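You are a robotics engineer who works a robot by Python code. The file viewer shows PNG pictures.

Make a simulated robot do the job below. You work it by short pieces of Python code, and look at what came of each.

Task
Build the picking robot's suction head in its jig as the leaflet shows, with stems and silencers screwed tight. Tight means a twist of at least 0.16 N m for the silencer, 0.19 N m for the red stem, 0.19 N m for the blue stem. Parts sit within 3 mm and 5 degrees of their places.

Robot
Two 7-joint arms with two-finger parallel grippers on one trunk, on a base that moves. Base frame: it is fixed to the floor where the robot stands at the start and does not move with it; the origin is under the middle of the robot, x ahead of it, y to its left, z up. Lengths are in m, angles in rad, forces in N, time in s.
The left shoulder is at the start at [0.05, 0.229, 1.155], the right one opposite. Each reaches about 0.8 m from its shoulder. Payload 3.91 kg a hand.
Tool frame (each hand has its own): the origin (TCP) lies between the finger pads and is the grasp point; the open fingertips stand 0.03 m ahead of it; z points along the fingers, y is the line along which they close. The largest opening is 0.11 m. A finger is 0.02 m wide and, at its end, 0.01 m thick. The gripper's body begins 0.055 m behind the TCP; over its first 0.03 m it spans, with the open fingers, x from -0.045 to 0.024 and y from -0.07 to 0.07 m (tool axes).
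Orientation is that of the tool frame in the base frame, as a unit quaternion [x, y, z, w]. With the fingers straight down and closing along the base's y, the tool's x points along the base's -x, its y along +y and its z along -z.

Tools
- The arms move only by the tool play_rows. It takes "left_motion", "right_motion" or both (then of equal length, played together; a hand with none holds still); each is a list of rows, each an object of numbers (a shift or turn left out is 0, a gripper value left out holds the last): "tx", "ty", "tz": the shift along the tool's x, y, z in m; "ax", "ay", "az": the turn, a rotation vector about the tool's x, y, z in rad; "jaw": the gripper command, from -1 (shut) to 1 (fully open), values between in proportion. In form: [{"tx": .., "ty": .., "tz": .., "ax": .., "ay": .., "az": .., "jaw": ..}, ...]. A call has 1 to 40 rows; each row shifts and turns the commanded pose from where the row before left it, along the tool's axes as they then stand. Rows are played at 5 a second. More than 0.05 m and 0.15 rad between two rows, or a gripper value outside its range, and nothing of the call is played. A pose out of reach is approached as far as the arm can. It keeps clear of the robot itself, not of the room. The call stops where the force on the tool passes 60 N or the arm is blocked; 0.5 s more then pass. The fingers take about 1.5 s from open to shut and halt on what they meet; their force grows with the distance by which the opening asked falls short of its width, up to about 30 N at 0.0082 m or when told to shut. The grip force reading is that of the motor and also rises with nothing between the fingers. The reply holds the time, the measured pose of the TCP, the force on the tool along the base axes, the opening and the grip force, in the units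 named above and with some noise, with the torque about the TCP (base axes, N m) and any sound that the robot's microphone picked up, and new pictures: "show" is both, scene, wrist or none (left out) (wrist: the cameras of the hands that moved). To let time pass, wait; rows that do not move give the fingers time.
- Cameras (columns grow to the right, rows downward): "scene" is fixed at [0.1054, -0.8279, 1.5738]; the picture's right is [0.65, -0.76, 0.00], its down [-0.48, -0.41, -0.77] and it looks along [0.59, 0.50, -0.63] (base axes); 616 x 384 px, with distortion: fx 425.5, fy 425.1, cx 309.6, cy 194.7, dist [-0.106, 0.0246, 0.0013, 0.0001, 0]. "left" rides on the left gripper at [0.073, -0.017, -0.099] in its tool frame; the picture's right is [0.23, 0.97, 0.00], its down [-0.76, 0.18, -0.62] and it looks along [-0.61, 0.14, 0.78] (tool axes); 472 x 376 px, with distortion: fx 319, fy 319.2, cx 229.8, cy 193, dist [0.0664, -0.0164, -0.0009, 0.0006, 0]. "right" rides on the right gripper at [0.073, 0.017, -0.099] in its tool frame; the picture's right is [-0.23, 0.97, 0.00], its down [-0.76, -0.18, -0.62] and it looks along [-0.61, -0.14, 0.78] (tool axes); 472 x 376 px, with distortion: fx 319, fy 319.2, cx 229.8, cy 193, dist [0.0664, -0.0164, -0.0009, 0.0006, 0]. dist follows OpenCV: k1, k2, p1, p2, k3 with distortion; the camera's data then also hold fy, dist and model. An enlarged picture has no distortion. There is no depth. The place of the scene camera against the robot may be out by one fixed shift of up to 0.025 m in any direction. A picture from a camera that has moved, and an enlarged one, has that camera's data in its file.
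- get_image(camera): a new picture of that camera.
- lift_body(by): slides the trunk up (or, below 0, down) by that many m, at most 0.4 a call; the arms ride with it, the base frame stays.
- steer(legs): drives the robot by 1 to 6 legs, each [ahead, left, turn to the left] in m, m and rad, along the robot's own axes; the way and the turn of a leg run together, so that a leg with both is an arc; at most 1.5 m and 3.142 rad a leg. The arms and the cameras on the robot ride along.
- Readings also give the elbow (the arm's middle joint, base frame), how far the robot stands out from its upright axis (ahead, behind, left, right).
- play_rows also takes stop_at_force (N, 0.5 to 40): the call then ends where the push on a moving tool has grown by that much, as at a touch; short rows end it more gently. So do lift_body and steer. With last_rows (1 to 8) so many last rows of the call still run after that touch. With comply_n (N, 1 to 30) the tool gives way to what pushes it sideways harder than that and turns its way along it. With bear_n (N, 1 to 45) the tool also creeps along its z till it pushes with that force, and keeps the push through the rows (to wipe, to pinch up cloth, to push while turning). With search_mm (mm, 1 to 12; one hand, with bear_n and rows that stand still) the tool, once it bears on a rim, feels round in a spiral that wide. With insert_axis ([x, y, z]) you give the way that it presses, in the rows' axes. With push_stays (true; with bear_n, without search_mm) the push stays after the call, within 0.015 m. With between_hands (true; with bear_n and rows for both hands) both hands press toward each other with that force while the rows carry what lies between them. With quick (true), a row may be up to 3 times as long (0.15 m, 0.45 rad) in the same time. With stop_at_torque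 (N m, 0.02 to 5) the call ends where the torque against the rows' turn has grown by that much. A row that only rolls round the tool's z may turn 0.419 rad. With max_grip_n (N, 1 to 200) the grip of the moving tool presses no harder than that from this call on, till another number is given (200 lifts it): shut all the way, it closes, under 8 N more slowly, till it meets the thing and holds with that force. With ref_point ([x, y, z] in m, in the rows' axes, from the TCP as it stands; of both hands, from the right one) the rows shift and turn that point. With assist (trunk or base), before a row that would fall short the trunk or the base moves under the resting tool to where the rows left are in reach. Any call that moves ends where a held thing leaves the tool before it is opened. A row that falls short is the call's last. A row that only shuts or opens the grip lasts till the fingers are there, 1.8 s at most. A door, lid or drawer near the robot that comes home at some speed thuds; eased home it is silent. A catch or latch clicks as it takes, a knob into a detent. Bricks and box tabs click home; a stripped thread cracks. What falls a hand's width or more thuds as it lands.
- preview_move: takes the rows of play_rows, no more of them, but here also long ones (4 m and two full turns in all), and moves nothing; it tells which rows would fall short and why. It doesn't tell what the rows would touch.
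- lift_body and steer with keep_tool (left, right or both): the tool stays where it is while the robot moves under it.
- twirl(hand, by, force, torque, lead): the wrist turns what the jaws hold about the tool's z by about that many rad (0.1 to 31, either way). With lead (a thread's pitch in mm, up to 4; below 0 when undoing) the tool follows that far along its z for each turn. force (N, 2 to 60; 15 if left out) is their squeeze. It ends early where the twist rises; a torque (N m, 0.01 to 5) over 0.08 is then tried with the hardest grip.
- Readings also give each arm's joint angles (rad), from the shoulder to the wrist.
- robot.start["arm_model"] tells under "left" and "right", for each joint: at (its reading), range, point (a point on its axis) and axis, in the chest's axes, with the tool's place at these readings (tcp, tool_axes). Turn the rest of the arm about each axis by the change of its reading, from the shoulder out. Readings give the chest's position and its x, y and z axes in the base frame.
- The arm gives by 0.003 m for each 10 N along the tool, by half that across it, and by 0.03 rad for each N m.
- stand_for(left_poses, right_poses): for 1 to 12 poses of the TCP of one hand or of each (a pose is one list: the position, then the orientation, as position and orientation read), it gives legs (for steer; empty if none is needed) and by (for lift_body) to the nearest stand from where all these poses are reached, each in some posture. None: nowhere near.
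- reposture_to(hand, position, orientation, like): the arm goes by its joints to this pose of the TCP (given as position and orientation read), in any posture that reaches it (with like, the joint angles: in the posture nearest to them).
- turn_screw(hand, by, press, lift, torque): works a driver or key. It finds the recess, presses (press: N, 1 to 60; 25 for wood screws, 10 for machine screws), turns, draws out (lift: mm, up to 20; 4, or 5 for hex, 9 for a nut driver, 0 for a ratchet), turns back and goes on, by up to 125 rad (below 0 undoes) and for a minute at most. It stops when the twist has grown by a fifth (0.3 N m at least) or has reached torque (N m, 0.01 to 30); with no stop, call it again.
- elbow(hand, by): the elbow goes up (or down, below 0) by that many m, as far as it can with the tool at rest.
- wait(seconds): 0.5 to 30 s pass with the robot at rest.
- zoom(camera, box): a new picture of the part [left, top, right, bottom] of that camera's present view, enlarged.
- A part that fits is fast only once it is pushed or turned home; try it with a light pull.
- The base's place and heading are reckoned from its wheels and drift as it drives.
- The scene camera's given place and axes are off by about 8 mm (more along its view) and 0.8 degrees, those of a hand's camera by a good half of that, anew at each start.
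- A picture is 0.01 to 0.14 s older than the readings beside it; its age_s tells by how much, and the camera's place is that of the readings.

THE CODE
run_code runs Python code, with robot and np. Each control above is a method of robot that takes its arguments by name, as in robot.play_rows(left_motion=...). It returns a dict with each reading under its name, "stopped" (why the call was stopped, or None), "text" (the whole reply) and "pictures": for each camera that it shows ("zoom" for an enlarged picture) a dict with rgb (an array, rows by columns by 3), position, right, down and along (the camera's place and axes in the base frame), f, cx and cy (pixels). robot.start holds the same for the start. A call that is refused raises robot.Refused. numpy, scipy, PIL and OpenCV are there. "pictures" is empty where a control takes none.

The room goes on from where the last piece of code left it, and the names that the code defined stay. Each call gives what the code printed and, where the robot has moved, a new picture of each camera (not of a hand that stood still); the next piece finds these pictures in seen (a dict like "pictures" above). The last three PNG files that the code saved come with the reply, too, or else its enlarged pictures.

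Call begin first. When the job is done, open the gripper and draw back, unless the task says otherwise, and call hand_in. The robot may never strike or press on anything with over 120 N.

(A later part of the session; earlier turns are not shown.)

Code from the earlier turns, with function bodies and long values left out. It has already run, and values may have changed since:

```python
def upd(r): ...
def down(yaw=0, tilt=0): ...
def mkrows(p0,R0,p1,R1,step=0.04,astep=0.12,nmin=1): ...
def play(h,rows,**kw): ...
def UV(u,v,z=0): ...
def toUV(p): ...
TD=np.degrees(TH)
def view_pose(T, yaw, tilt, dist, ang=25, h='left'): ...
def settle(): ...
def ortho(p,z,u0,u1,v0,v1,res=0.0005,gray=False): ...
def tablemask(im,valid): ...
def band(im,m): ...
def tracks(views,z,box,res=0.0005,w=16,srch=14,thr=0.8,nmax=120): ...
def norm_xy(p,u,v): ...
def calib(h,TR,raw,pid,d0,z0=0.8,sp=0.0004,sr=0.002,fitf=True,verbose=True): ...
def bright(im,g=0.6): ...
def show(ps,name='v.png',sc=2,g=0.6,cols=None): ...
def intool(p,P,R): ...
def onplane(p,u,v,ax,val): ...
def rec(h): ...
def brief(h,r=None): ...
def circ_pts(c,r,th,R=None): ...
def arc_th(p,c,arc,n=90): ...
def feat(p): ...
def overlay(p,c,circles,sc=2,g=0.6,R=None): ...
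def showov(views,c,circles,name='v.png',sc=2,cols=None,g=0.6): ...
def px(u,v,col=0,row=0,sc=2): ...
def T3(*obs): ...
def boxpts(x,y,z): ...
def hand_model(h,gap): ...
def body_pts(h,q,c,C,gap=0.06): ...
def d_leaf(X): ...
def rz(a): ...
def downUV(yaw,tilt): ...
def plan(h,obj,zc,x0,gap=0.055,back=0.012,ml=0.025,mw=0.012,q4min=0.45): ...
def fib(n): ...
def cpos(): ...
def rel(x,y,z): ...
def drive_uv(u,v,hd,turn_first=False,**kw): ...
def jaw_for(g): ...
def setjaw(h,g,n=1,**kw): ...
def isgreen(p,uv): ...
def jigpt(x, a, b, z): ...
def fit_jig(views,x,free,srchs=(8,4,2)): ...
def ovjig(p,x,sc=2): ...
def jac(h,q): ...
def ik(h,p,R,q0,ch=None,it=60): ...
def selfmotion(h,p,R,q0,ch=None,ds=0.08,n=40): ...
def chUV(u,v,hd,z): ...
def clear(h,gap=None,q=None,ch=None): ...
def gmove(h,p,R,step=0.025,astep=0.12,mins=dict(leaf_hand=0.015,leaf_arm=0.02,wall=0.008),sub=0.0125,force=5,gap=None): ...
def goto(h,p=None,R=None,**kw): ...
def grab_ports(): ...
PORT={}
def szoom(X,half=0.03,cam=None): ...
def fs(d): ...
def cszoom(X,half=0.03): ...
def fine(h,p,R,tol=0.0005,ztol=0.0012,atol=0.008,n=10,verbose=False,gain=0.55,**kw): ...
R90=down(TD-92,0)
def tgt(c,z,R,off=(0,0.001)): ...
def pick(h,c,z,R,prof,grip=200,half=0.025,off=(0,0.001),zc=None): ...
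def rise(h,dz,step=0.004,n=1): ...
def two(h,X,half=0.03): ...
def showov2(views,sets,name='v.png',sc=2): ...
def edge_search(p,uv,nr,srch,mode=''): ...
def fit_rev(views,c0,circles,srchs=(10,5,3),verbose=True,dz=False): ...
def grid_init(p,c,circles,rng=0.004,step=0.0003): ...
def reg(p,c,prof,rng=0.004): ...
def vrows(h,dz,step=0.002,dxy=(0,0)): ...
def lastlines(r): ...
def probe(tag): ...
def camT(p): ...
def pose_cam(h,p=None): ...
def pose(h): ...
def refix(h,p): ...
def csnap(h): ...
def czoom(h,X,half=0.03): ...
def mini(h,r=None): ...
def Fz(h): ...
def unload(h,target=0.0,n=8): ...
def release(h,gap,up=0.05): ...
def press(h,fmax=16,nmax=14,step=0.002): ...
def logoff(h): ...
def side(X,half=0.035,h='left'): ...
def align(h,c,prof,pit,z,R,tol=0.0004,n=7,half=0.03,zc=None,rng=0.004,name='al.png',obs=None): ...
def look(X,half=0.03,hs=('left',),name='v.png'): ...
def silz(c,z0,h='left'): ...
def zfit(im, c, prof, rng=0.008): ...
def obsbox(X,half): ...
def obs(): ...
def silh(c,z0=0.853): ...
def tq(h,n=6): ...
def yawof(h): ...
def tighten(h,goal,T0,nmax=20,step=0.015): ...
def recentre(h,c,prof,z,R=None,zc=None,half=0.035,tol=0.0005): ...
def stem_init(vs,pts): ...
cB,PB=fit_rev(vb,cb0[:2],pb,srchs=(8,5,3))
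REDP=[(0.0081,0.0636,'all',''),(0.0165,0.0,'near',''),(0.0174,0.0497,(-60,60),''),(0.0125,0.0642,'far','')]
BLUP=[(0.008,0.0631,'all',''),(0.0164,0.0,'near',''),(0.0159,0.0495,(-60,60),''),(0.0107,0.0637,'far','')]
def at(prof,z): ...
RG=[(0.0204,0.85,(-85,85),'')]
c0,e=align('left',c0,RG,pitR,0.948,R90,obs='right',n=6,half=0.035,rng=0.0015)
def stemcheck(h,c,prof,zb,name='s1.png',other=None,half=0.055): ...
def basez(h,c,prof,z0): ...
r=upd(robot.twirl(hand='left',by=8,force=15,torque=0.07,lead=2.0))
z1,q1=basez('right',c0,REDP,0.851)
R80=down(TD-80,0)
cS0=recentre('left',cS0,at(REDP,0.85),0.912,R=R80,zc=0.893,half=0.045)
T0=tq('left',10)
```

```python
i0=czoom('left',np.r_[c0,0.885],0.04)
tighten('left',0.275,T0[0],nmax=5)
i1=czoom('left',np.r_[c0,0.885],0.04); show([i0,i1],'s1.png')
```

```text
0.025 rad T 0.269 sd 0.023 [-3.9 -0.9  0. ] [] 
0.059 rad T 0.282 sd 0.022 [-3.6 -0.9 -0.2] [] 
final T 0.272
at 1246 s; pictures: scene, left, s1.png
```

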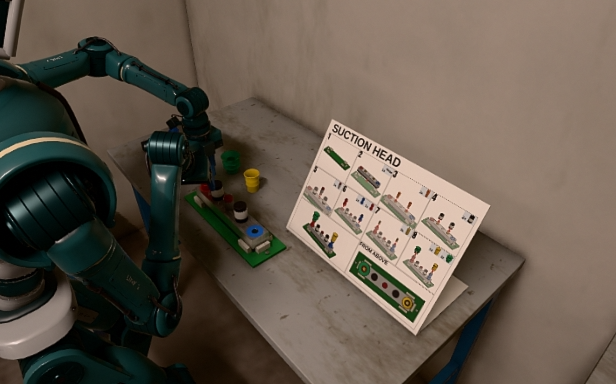

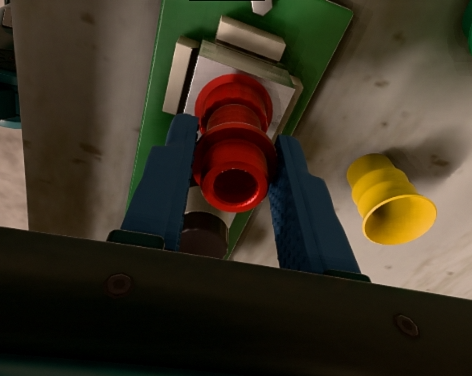

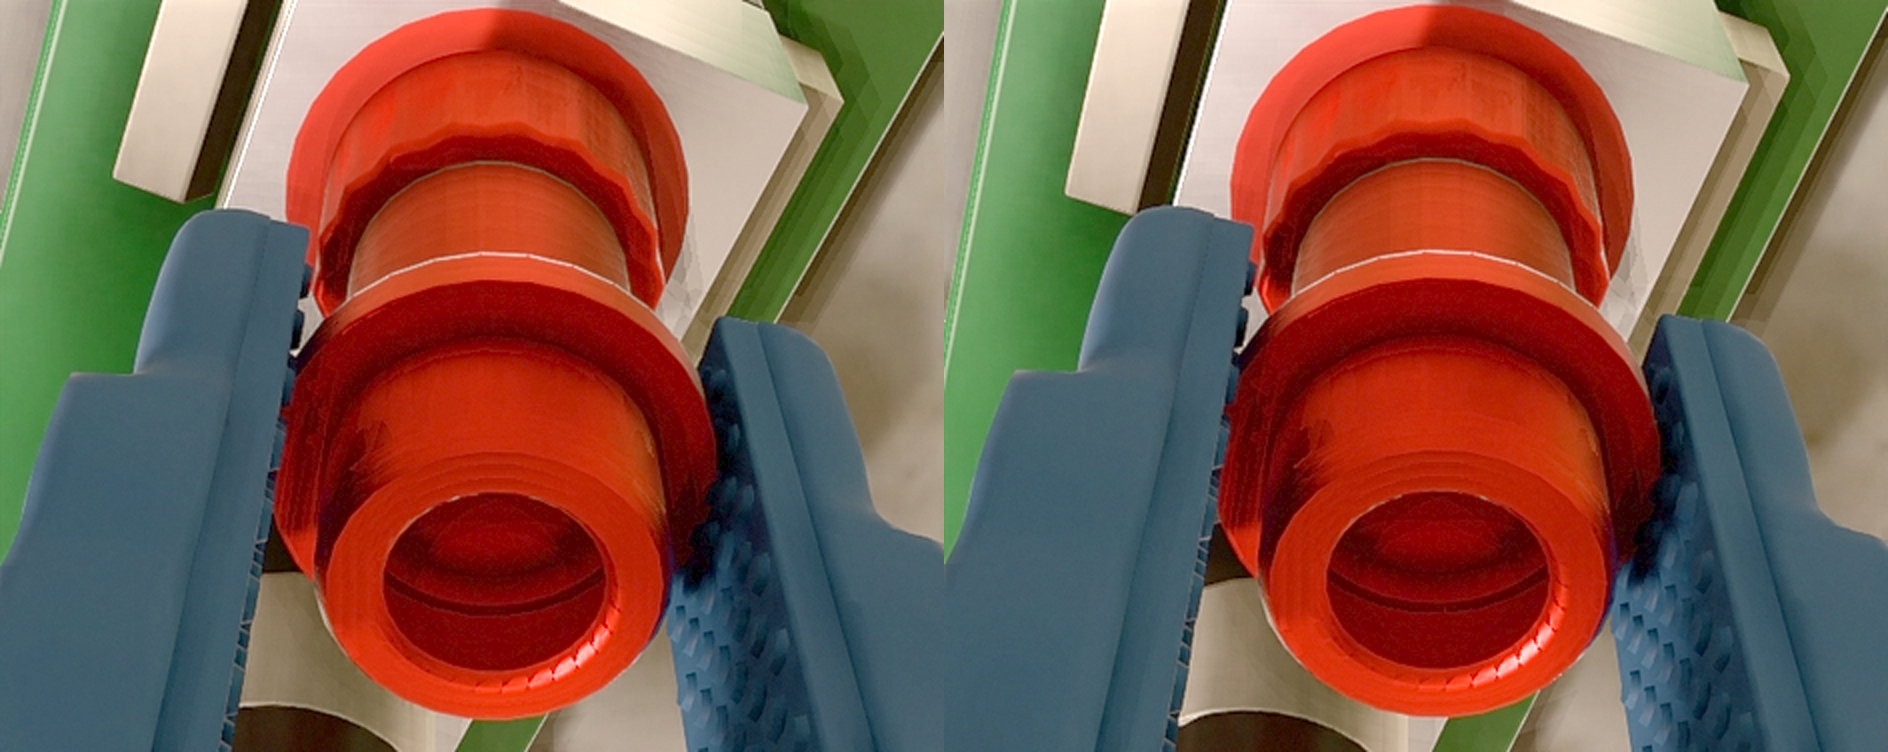

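```python
release('left',0.05,0.085)
PORT0=np.array(cS0)
T=np.r_[PORT[4],0.872]
p,Rv=view_pose(T,TD+52,-33,0.31,ang=28,h='right'); p0,R0=pose('right')
print(toUV(p),robot.preview_move(right_motion=mkrows(p0,R0,p,Rv,0.02,0.12))['text'][:300])
goto('left',UV(0.66,0.2,1.01),R90,step=0.03,jaw=jaw_for(0.04))
goto('left',np.r_[cB,0.99],R90,step=0.03)
goto('left',np.r_[cB,0.935],R90,step=0.01,stop_at_force=4); settle()
im=czoom('left',np.r_[cB,0.868],0.04)
cB,_=fit_rev([im],cB,at(BLUP,0.8298),srchs=(10,5,3))
cg,Pg,Rg=pick('left',cB,0.9118,R90,at(BLUP,0.8298),half=0.04,off=(0,0.0005),zc=0.868)
```

```text
uvz [0.6403 0.0443 0.9127] F [-0.4 -0.2 -0.4] T [ 0.02 -0.02  0.01] gap 0.0501 
[ 0.5324 -0.3007  0.9788] every row is in reach
l t 1253.1 uvz [0.6613 0.2002 1.0122] z [ 0.    -0.002 -1.   ] yaw -92.0 F [ 0.9  0.5 -0.6] T [-0.03  0.04 -0.03] gap 0.04 gf 0.0 q [ 1.65  0.92 -1.68  1.79  1.61 -1.51 -0.74] el [0.45 0.42 1.22] 
l t 1254.5 uvz [0.6982 0.3335 0.9901] z [ 0.    -0.003 -1.   ] yaw -92.0 F [-0.3  0.5 -0.1] T [-0.02  0.04  0.04] gap 0.04 gf 0.1 q [ 1.61  1.06 -1.7   1.49  1.6  -1.47 -1.18] el [0.41 0.44 1.21] 
l t 1257.1 uvz [0.6988 0.3352 0.9344] z [ 0.006  0.005 -1.   ] yaw -92.0 F [ 0.  -0.7 -1. ] T [0.03 0.04 0.01] gap 0.04 gf 0.0 q [ 1.5   1.04 -1.73  1.46  1.55 -1.35 -1.18] el [0.42 0.44 1.19] 
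axis uv [0.6991 0.3346] circles [(0.008, 0.8929), (0.0164, 0.8298), (0.0159, 0.8793), (0.0107, 0.8935)] med res 0.41
(0, array([-0.2, -0.6, -0.6]), array([-0.6,  1.7, -1.5]))
before grip, in tool [-0.0011  0.0009  0.0226]
l t 1260.5 uvz [0.699  0.3358 0.9125] z [-0.    -0.001 -1.   ] yaw -92.0 F [-0.   0.8 -0.6] T [-0.01  0.01  0.  ] gap 0.0213 gf 30.2 q [ 1.5   1.02 -1.79  1.43  1.57 -1.28 -1.19] el [0.43 0.43 1.19] 
after grip, in tool [-0.0012  0.0009  0.0227]
at 1261 s; pictures: scene, left, pick.png
```

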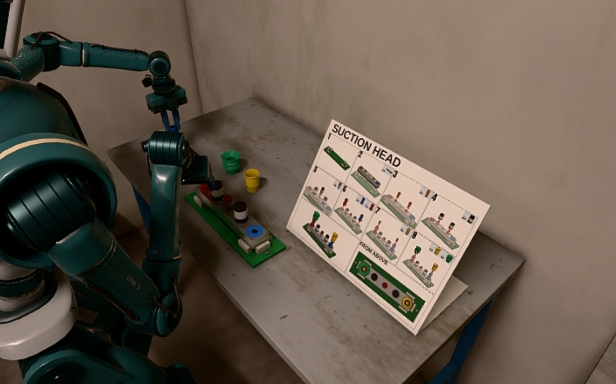

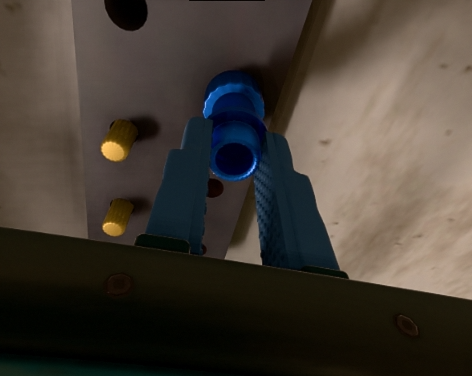

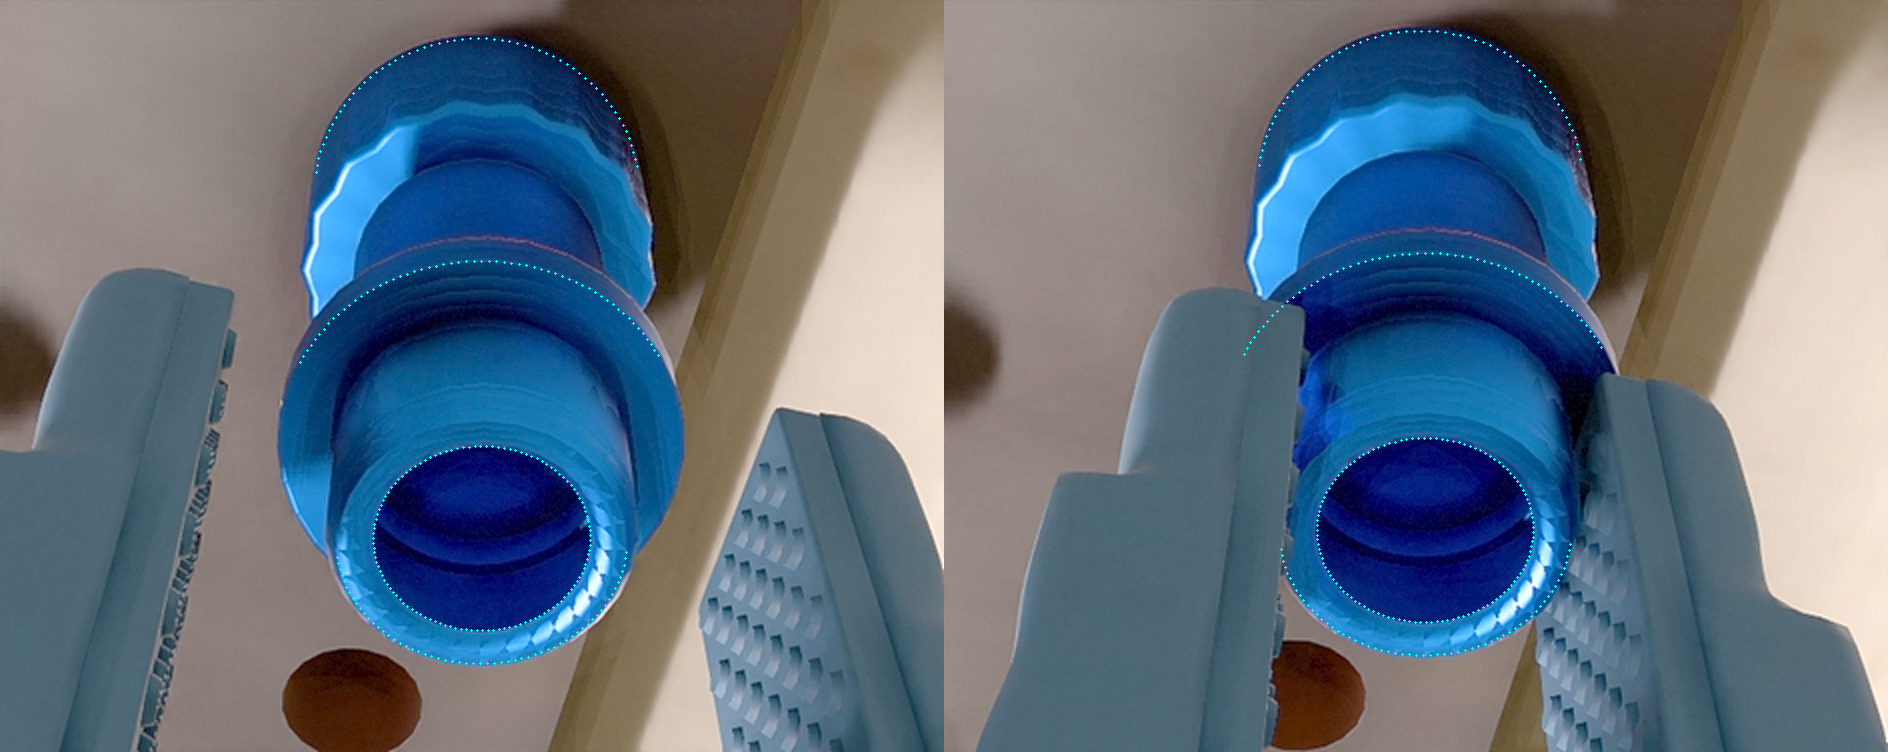

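```python
pitB=Rg.inv().apply(np.r_[cg,0.8298-0.011]-Pg); print('tip in tool',pitB)
rise('left',0.03,n=3); rise('left',0.105,step=0.01)
goto('right',p,Rv,step=0.02); print(clear('right'))
goto('left',UV(0.64,0.1,1.045),R90,step=0.025)
p0,R0=pose('left'); print(robot.preview_move(left_motion=mkrows(p0,R0,np.r_[PORT[4],1.045],R90,0.03,0.12)+mkrows(np.r_[PORT[4],1.045],R90,np.r_[PORT[4],0.91],R90,0.03,0.12))['text'][:300])
```

```text
tip in tool [-0.0011  0.0009  0.0937]
l t 1261.5 uvz [0.6987 0.3352 0.9224] z [ 0.    -0.002 -1.   ] yaw -92.0 F [-0.5 -0.1 -0.3] T [ 0.02 -0.01  0.05] gap 0.0213 gf 29.6 q [ 1.52  1.03 -1.78  1.44  1.58 -1.31 -1.19] el [0.42 0.43 1.19] 
l t 1262.5 uvz [0.6985 0.3364 0.9323] z [-0.001 -0.001 -1.   ] yaw -91.9 F [-0.3 -0.  -1.2] T [ 0.01 -0.01  0.01] gap 0.0213 gf 30.0 q [ 1.53  1.03 -1.78  1.45  1.58 -1.33 -1.19] el [0.42 0.44 1.19] 
l t 1263.6 uvz [0.7002 0.3355 0.9433] z [-0.    -0.001 -1.   ] yaw -91.9 F [ 0.7 -0.6  0.2] T [-0.01 -0.01  0.  ] gap 0.0213 gf 30.4 q [ 1.55  1.03 -1.76  1.46  1.58 -1.36 -1.19] el [0.42 0.43 1.2 ] 
l t 1268.4 uvz [0.7    0.3367 1.0459] z [ 0.001 -0.001 -1.   ] yaw -92.0 F [-0.7 -0.4 -0.5] T [ 0.02  0.01 -0.04] gap 0.0213 gf 29.4 q [ 1.74  1.05 -1.71  1.48  1.66 -1.58 -1.19] el [0.42 0.44 1.23] 
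r t 1271.3 uvz [ 0.5316 -0.3009  0.9788] z [ 0.332  0.43  -0.84 ] yaw 52.1 F [-0.2 -0.2 -0.2] T [-0.03 -0.02 -0.03] gap 0.0797 gf 0.0 q [-0.1   0.58  0.28  2.44 -2.02  1.78  2.74] el [ 0.25 -0.45  0.95] 
{'leaf_hand': 0.189, 'leaf_arm': 0.338, 'wall': 0.505, 'low': 0.078}
l t 1273.8 uvz [0.6394 0.0995 1.0452] z [ 0.001 -0.002 -1.   ] yaw -91.9 F [-0.3 -1.  -0.2] T [-0.02 -0.02 -0.04] gap 0.0213 gf 30.0 q [ 1.72  0.7  -1.66  1.86  1.68 -1.54 -0.46] el [0.5  0.36 1.24] 
every row is in reach
at 1274 s; pictures: scene, right, left
```

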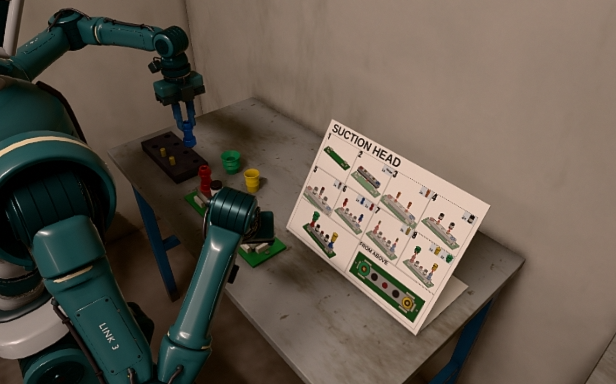

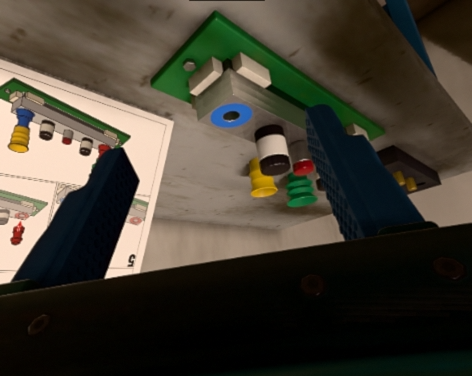

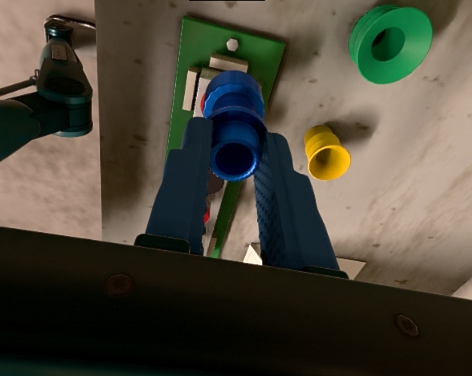

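```python
goto('left',np.r_[PORT[4],1.045],R90,step=0.025); print(clear('left'))
goto('left',np.r_[PORT[4],0.995],R90,step=0.01,stop_at_force=5); settle()
X=np.r_[PORT[4],0.86]
b1=czoom('left',X,0.04); b2=czoom('right',X+[0,0,0.015],0.06)
H4=[(0.0203,0.85,(-100,100),'r'),(0.0085,0.85,(-70,70),'r')]
c4,H4=fit_rev([b1],grid_init(b1,PORT[4],H4),H4,srchs=(4,3))
showov2([b1,b2],[(c4,H4)],'s1.png'); print(clear('left'))
```

```text
l t 1276.7 uvz [ 0.6268 -0.18    1.0446] z [-0.     0.003 -1.   ] yaw -92.3 F [-0.   0.7 -0.7] T [-0.01  0.02  0.03] gap 0.0213 gf 29.6 q [ 1.7  -0.16 -1.64  1.23  1.73 -1.54 -0.23] el [0.55 0.11 1.24] 
{'leaf_hand': 0.164, 'leaf_arm': 0.251, 'wall': 0.406, 'low': 0.214}
l t 1279.1 uvz [ 0.6297 -0.1782  0.9941] z [-0.001  0.002 -1.   ] yaw -92.3 F [ 0.4 -0.5  0.2] T [ 0.01 -0.04  0.01] gap 0.0213 gf 30.4 q [ 1.61 -0.16 -1.69  1.23  1.66 -1.47 -0.23] el [0.55 0.11 1.21] 
axis uv [ 0.6314 -0.1807] circles [(0.0204, 0.85), (0.0085, 0.85)] med res 0.14
{'leaf_hand': 0.136, 'leaf_arm': 0.222, 'wall': 0.404, 'low': 0.163}
at 1280 s; pictures: scene, left, s1.png
```

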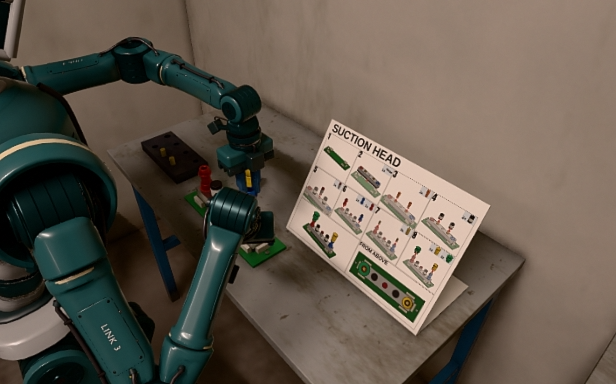

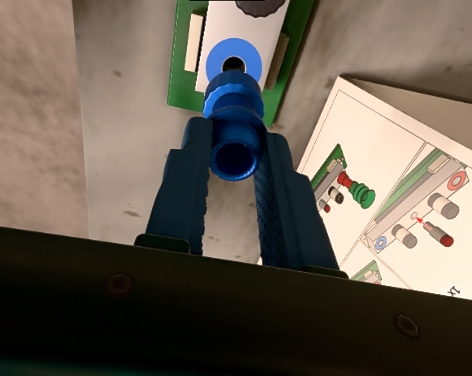

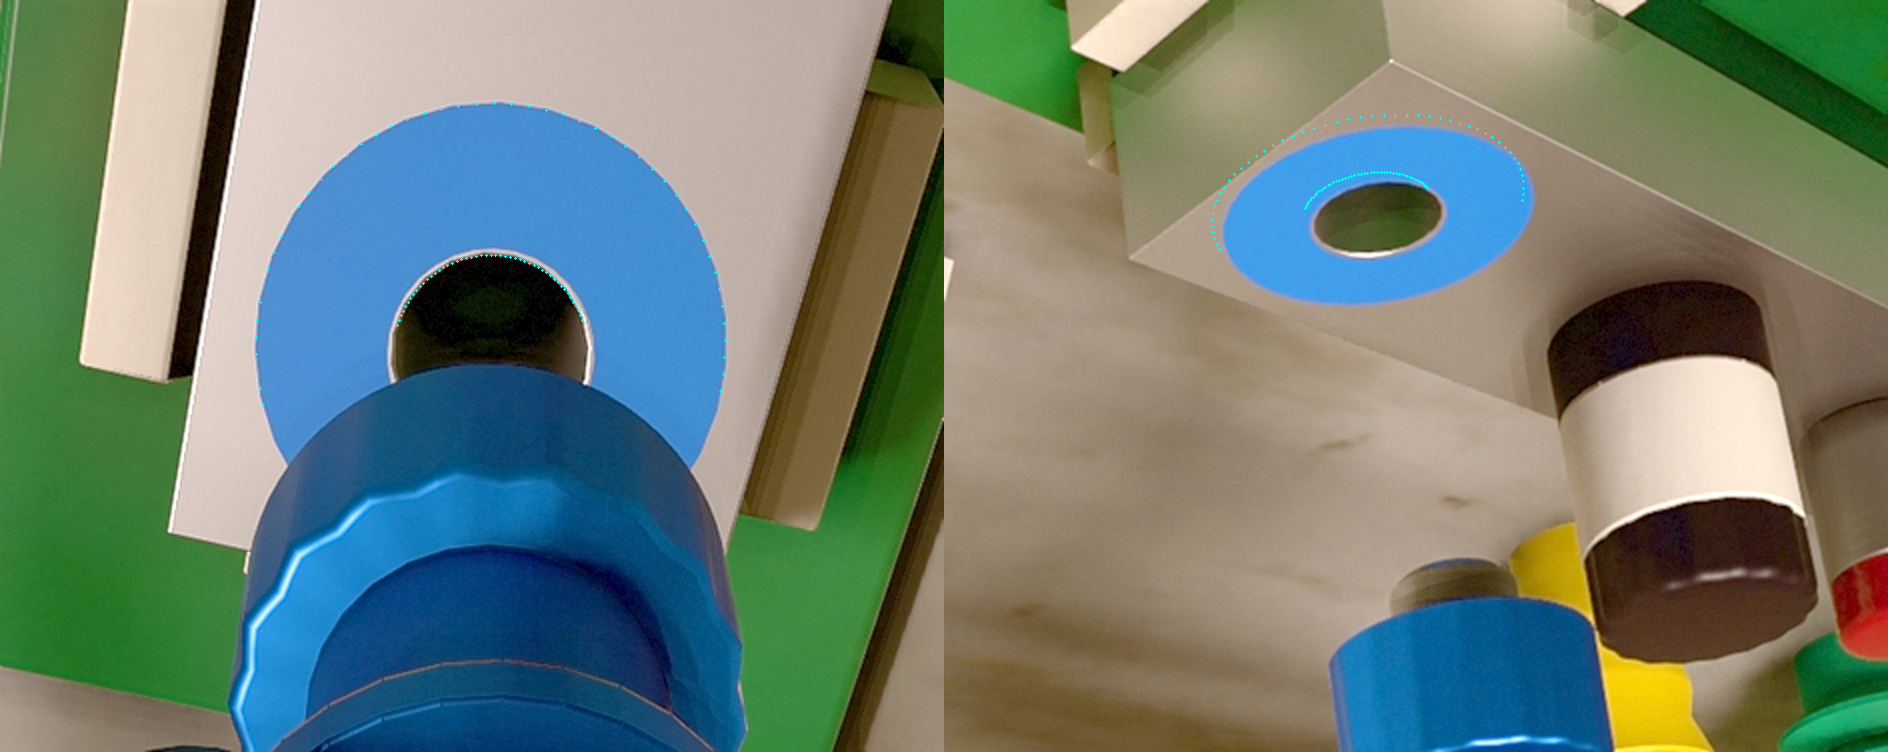

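```python
c4,e=align('left',c4,RG,pitB,0.965,R90,obs='right',n=3,half=0.035,rng=0.002)
c4,e=align('left',c4,RG,pitB,0.9485,R90,obs='right',n=6,half=0.035,rng=0.0015)
print(clear('left'))
```

```text
port [ 0.6315 -0.1807] res 0.19 err mm [  1.1  -1.5 -29.1] mrad [-2. -2. -6.]
  port [ 0.6309 -0.181 ] res 0.22 err mm [-0.5 -0.6 -3. ] mrad [-2. -2. -7.]
  port [ 0.6305 -0.1809] res 0.26 err mm [-0.6 -0.6 -1.5] mrad [-1. -4. -7.]
  port [ 0.6307 -0.1807] res 0.28 err mm [ 0.2  0.2 -0.1] mrad [-1. -3. -7.]
  port [ 0.6306 -0.1807] res 0.29 err mm [  0.1   0.3 -16.6] mrad [-1. -3. -7.]
  port [ 0.6299 -0.181 ] res 0.25 err mm [ 0.5 -0.5 -5.3] mrad [-1. -2. -7.]
  port [ 0.6306 -0.1811] res 0.22 err mm [-0.1 -0.3 -2. ] mrad [-1. -1. -6.]
  port [ 0.6309 -0.181 ] res 0.30 err mm [ 0.1  0.1 -0.2] mrad [-1. -2. -6.]
{'leaf_hand': 0.113, 'leaf_arm': 0.2, 'wall': 0.404, 'low': 0.118}
at 1289 s; pictures: scene, left, al.png
```

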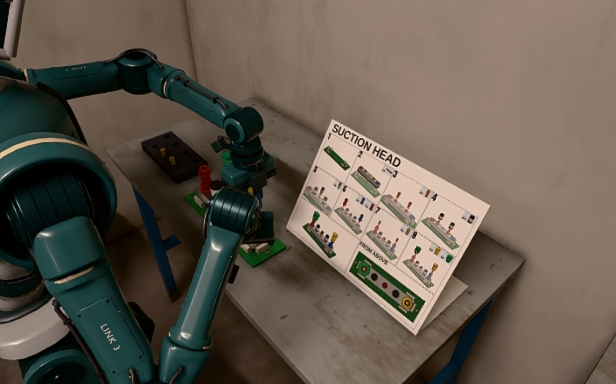

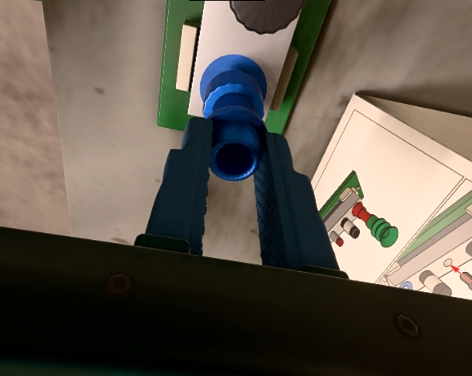

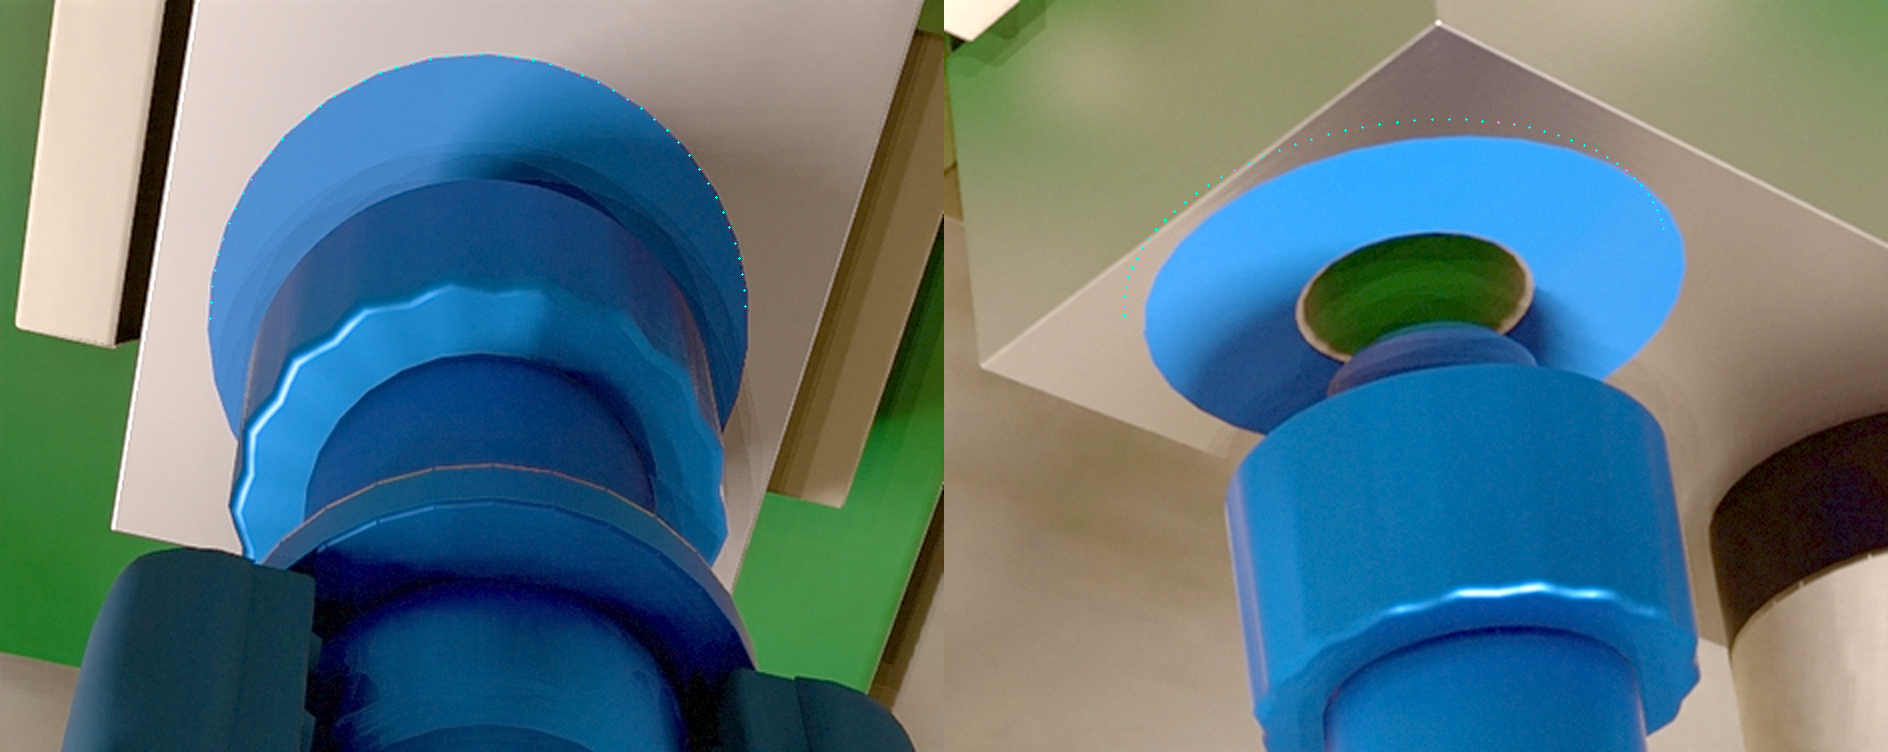

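```python
r=play('left',vrows('left',0.018,0.001),stop_at_force=4); mini('left',r); settle(); mini('left')
z0,q0=basez('right',c4,BLUP,0.856); print('base z',z0); qs=[q0]
if pose('left')[0][2]<0.9385:
    for k in range(2):
        r=play('left',[{'az':0.2}]*6,bear_n=4,stop_at_torque=0.1,ref_point=[-0.0011,0.0007,0]); brief('left'); print(lastlines(r),clear('left'))
        z1,q1=basez('right',c4,BLUP,0.855); print('base z',z1); qs.append(q1)
        if r['stopped']: break
show([qs[0],qs[-1]],'s1.png')
```

```text
uvz [ 0.6297 -0.1797  0.9378] F [ 0.2 -0.7 -0.1] T [-0.02 -0.    0.03] gap 0.0213 stopped in row 13 (left hand): the force on the tool changed by as much as was asked; the commanded pose now lies on the row's line, as far along as the tool got
   uvz [ 0.6299 -0.1797  0.9381] F [ 0.3 -0.3  0. ] T [ 0.01  0.01 -0.01] gap 0.0213 
base z 0.8557999999999996
l t 1294.1 uvz [ 0.6315 -0.1803  0.9369] z [-0.001  0.002 -1.   ] yaw -161.1 F [-3.2  1.2  3.7] T [0.03 0.02 0.06] gap 0.0213 gf 29.7 q [ 1.48 -0.18 -1.72  1.18  1.55 -1.41 -1.45] el [0.55 0.1  1.17] 
 {'leaf_hand': 0.106, 'leaf_arm': 0.192, 'wall': 0.361, 'low': 0.106}
base z 0.8554999999999995
l t 1295.7 uvz [ 0.6327 -0.1803  0.9367] z [-0.005  0.007 -1.   ] yaw 130.6 F [-4.3  2.6  3. ] T [0.21 0.02 0.01] gap 0.0213 gf 29.9 q [ 1.46 -0.18 -1.7   1.16  1.52 -1.44 -2.65] el [0.55 0.1  1.17] 
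 {'leaf_hand': 0.103, 'leaf_arm': 0.19, 'wall': 0.363, 'low': 0.106}
base z 0.8551999999999995
at 1296 s; pictures: scene, left, s1.png
```

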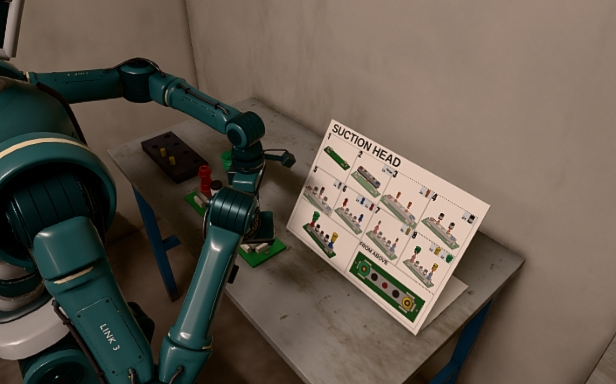

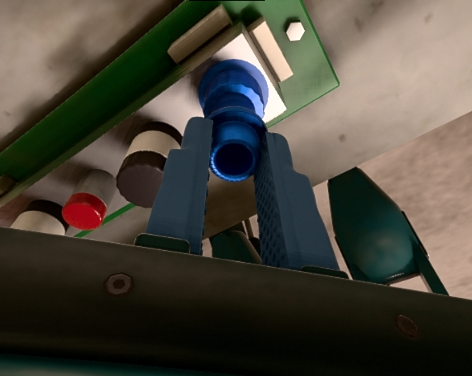

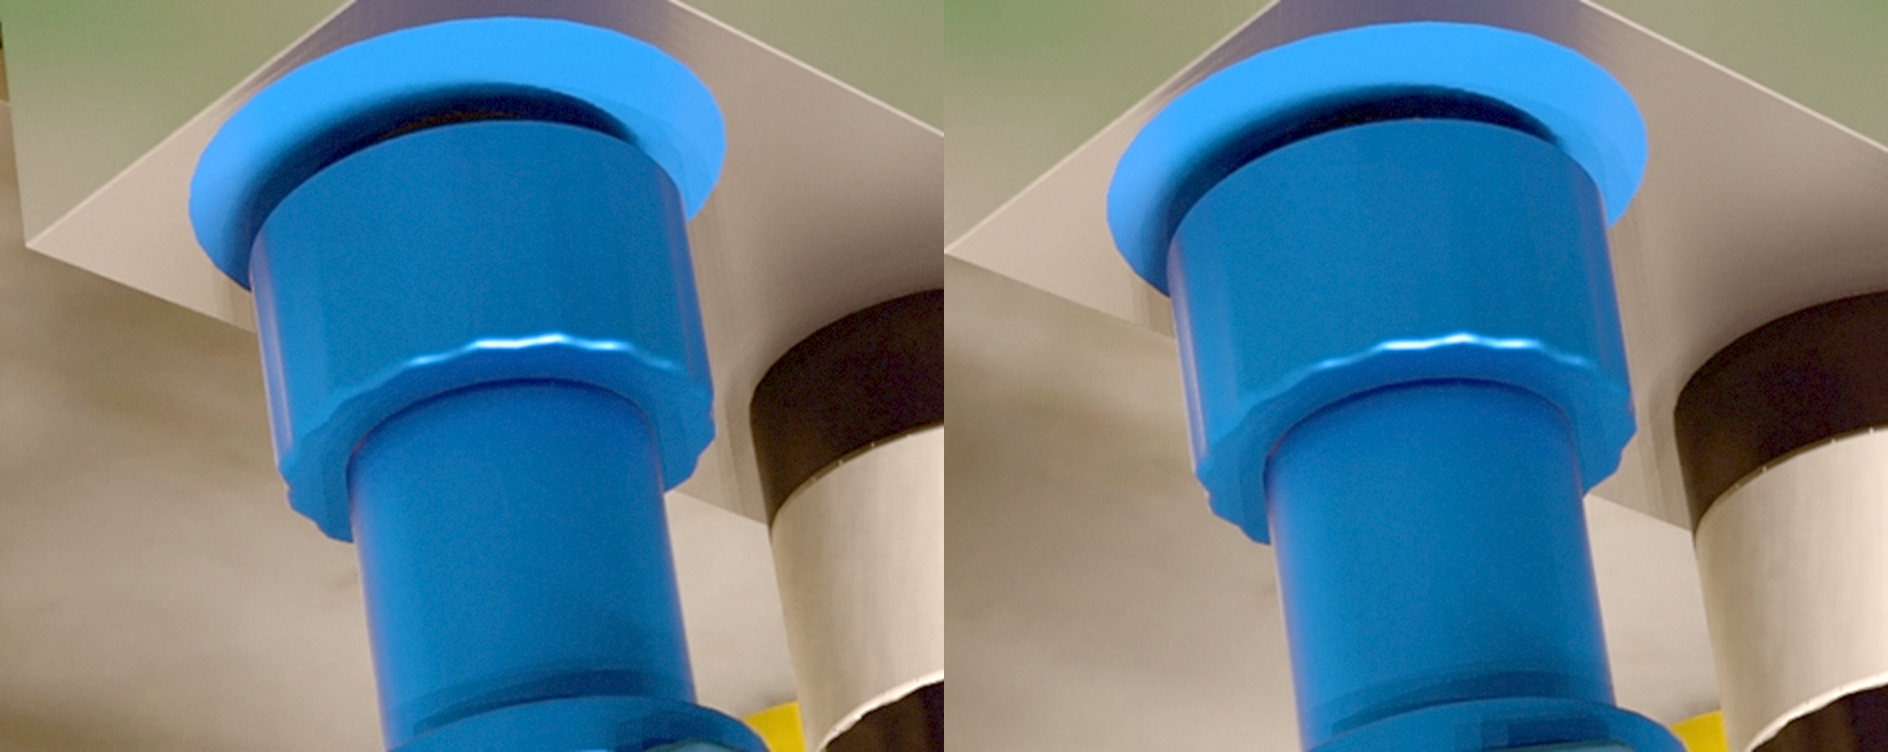

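```python
unload('left',0,n=3)
setjaw('left',0.045); settle(); mini('left')
P,R=pose('left')
goto('left',np.r_[c4,P[2]+0.002],R90,astep=0.14,step=0.01); settle()
cS4=recentre('left',c4,at(BLUP,0.8552),P[2],R=R90,zc=0.893,half=0.04)
goto('left',np.r_[pose('left')[0][:2],0.918],R90,step=0.004,stop_at_force=4)
cS4=recentre('left',cS4,at(BLUP,0.8552),0.918,R=R90,zc=0.893,half=0.045); print(clear('left'))
r=upd(robot.twirl(hand='left',by=9.5,force=15,torque=0.07,lead=1.8)); print(r['text'][-120:]); brief('left')
z1,q1=basez('right',c4,BLUP,0.853); print('base z',z1)
show([czoom('left',np.r_[c4,0.893],0.045),q1],'s1.png')
```

```text
uvz [ 0.6328 -0.1804  0.9366] F [-3.7  1.7  0.4] T [ 0.02 -0.01  0.02] gap 0.0213 
   uvz [ 0.6319 -0.1814  0.9362] F [-0.4 -0.7 -0.6] T [ 0.01 -0.01  0.  ] gap 0.0451 
l t 1302.4 uvz [ 0.6315 -0.1812  0.9381] z [ 0.002 -0.005 -1.   ] yaw -91.8 F [0.1 0.2 0.2] T [-0.   -0.04  0.01] gap 0.0451 gf 0.0 q [ 1.43 -0.17 -1.65  1.18  1.46 -1.46 -0.24] el [0.55 0.11 1.16] 
  axis [ 0.6316 -0.1813] res 0.33 err mm [ 0.5  0.1 -2.1] mrad [2. 5. 2.]
  axis [ 0.6313 -0.1808] res 0.49 err mm [ 0.6  0.4 -0. ] mrad [1. 5. 3.]
  axis [ 0.6313 -0.1808] res 0.50 err mm [ 0.5  0.4 -0. ] mrad [1. 5. 3.]
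  axis [ 0.6318 -0.1811] res 0.37 err mm [-1.2 -0.2 -0.3] mrad [1. 5. 3.]
  axis [ 0.6318 -0.1811] res 0.35 err mm [ 0.3 -0.1 -0.4] mrad [1. 6. 3.]
l t 1308.8 uvz [ 0.6318 -0.1811  0.9182] z [ 0.002 -0.006 -1.   ] yaw -91.8 F [-0.2  0.2 -0.2] T [-0.    0.01  0.02] gap 0.0451 gf 0.1 q [ 1.4  -0.18 -1.67  1.16  1.44 -1.43 -0.25] el [0.54 0.11 1.15] 
  axis [ 0.6322 -0.1814] res 0.27 err mm [ 0.4 -0.1 -0.2] mrad [2. 6. 3.]
{'leaf_hand': 0.086, 'leaf_arm': 0.183, 'wall': 0.402, 'low': 0.088}
 axes: [[0.9889, -0.1483, 0.0], [0.1483, 0.9889, 0.0], [0.0, 0.0, 1.0]]
stops so far: 2
fingers rolled: 9.495
strokes: 5
l t 1347.3 uvz [ 0.6309 -0.1806  0.9158] z [ 0.003  0.007 -1.   ] yaw -96.8 F [-0.3 -0.2  0.6] T [-0.01 -0.02  0.  ] gap 0.0475 gf 0.0 q [ 1.05 -0.23 -1.2   1.15  0.89 -1.76 -0.48] el [0.51 0.09 1.06] 
base z 0.8528999999999995
at 1347 s; pictures: scene, left, s1.png
```

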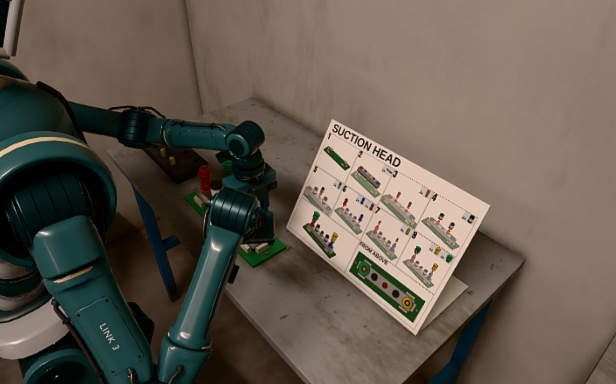

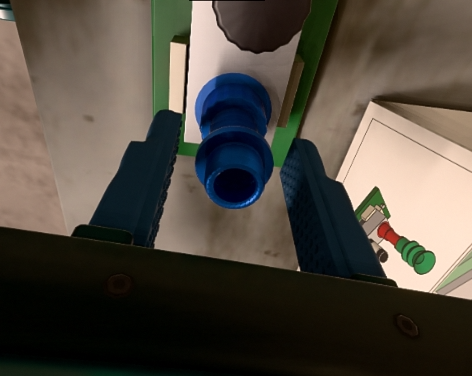

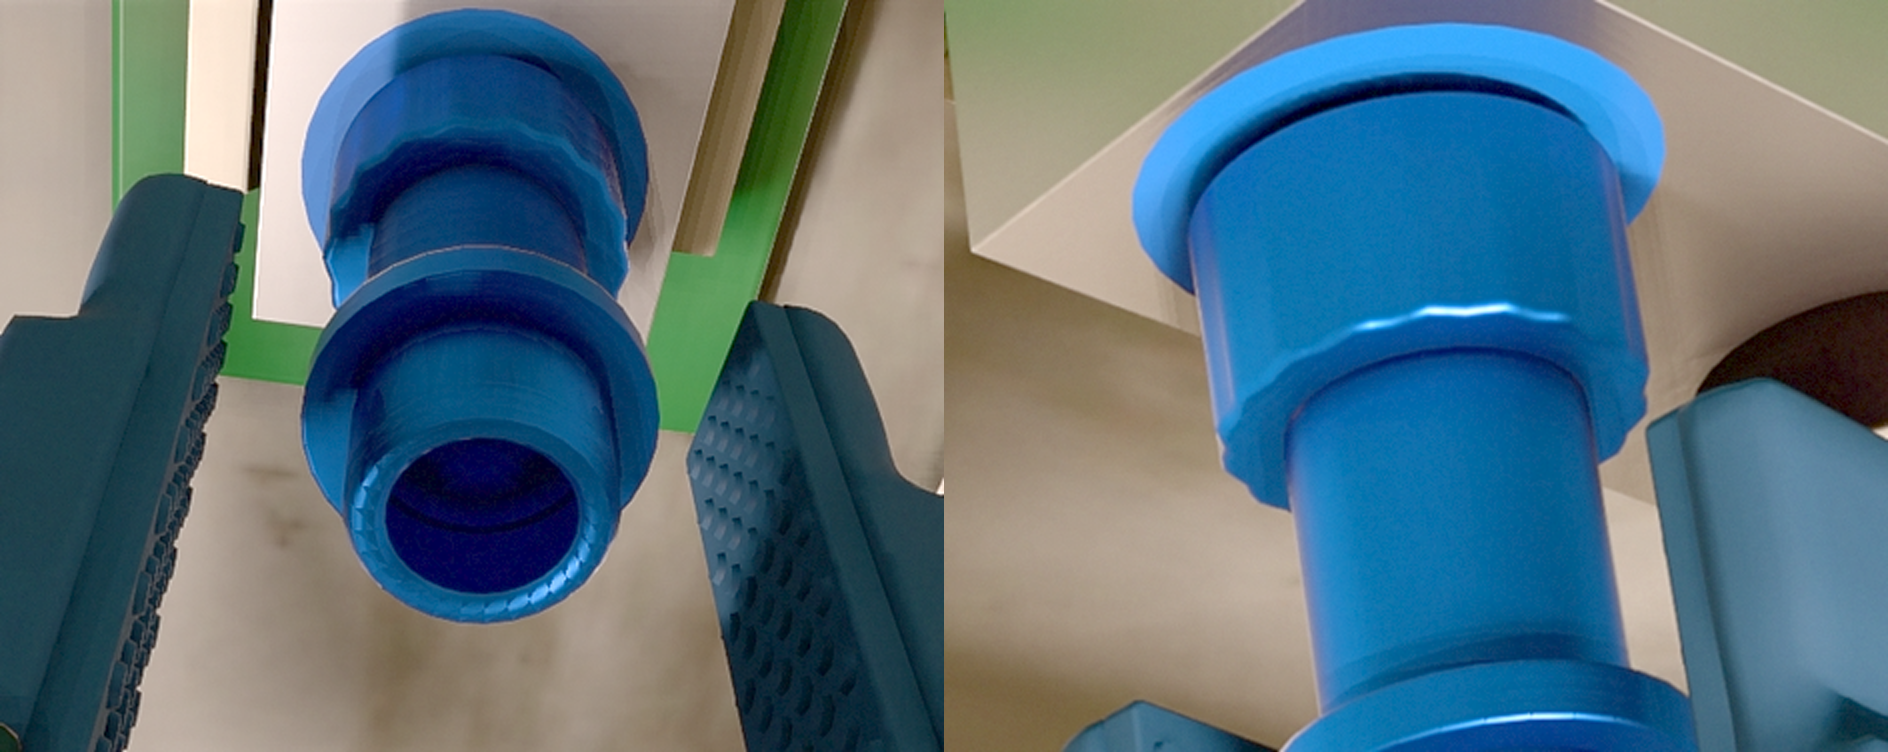

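```python
for by in (7.5,8):
    upd(robot.elbow(hand='left',by=0.10))
    cS4=recentre('left',cS4,at(BLUP,z1),z1+0.0625,R=R90,zc=0.893,half=0.045)
    r=upd(robot.twirl(hand='left',by=by,force=15,torque=0.07,lead=1.5)); print(r['text'][-120:]); brief('left')
    z1,q1=basez('right',c4,BLUP,0.8515); print('base z',z1)
    if r['stopped']: break
show([czoom('left',np.r_[c4,0.893],0.045),q1],'s1.png')
```

```text
axis [ 0.6313 -0.181 ] res 0.28 err mm [ 0.7 -1.2 -1.4] mrad [  2.  -6. -82.]
  axis [ 0.6309 -0.1811] res 0.30 err mm [ 0.6  0.1 -0.4] mrad [ -3.   0. -83.]
  axis [ 0.6308 -0.181 ] res 0.30 err mm [ 0.5  0.1 -0.4] mrad [ -4.  -0. -83.]
  axis [ 0.6307 -0.1818] res 0.48 err mm [-0.8 -0.2 -0.8] mrad [ -4.   0. -84.]
  axis [ 0.6313 -0.1813] res 0.37 err mm [ 0.6 -0.   0.5] mrad [ -3.   0. -83.]
 axes: [[0.9889, -0.1483, 0.0], [0.1483, 0.9889, 0.0], [0.0, 0.0, 1.0]]
stops so far: 2
fingers rolled: 7.505
strokes: 4
l t 1380.3 uvz [ 0.6311 -0.1799  0.9129] z [-0.002  0.004 -1.   ] yaw -166.8 F [-0.  -0.4 -0.3] T [-0.02 -0.03  0.  ] gap 0.047 gf 0.1 q [ 1.18 -0.19 -1.4   1.14  1.12 -1.62 -1.63] el [0.53 0.1  1.1 ] 
base z 0.8505999999999997
  axis [ 0.6307 -0.1814] res 1.22 err mm [-0.1 -1.5  0.3] mrad [   -4.    -1. -1306.]
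  axis [ 0.6312 -0.1812] res 1.30 err mm [-0.   0.2  0.1] mrad [   -4.    -1. -1305.]
0.0, 1.0]]
stops so far: 2
fingers rolled: 4.957
strokes: 4
stopped: the twist at the wrist rose to the torque asked for
l t 1417.0 uvz [ 0.6305 -0.1796  0.9122] z [-0.007  0.006 -1.   ] yaw -45.9 F [0.2 0.3 0.2] T [-0.04  0.    0.02] gap 0.0468 gf 0.0 q [ 1.19 -0.19 -1.42  1.14  1.14 -1.62  0.48] el [0.53 0.1  1.1 ] STOP: the twist at the wrist rose to the torque asked for
base z 0.8500999999999997
at 1417 s; pictures: scene, left, s1.png
```

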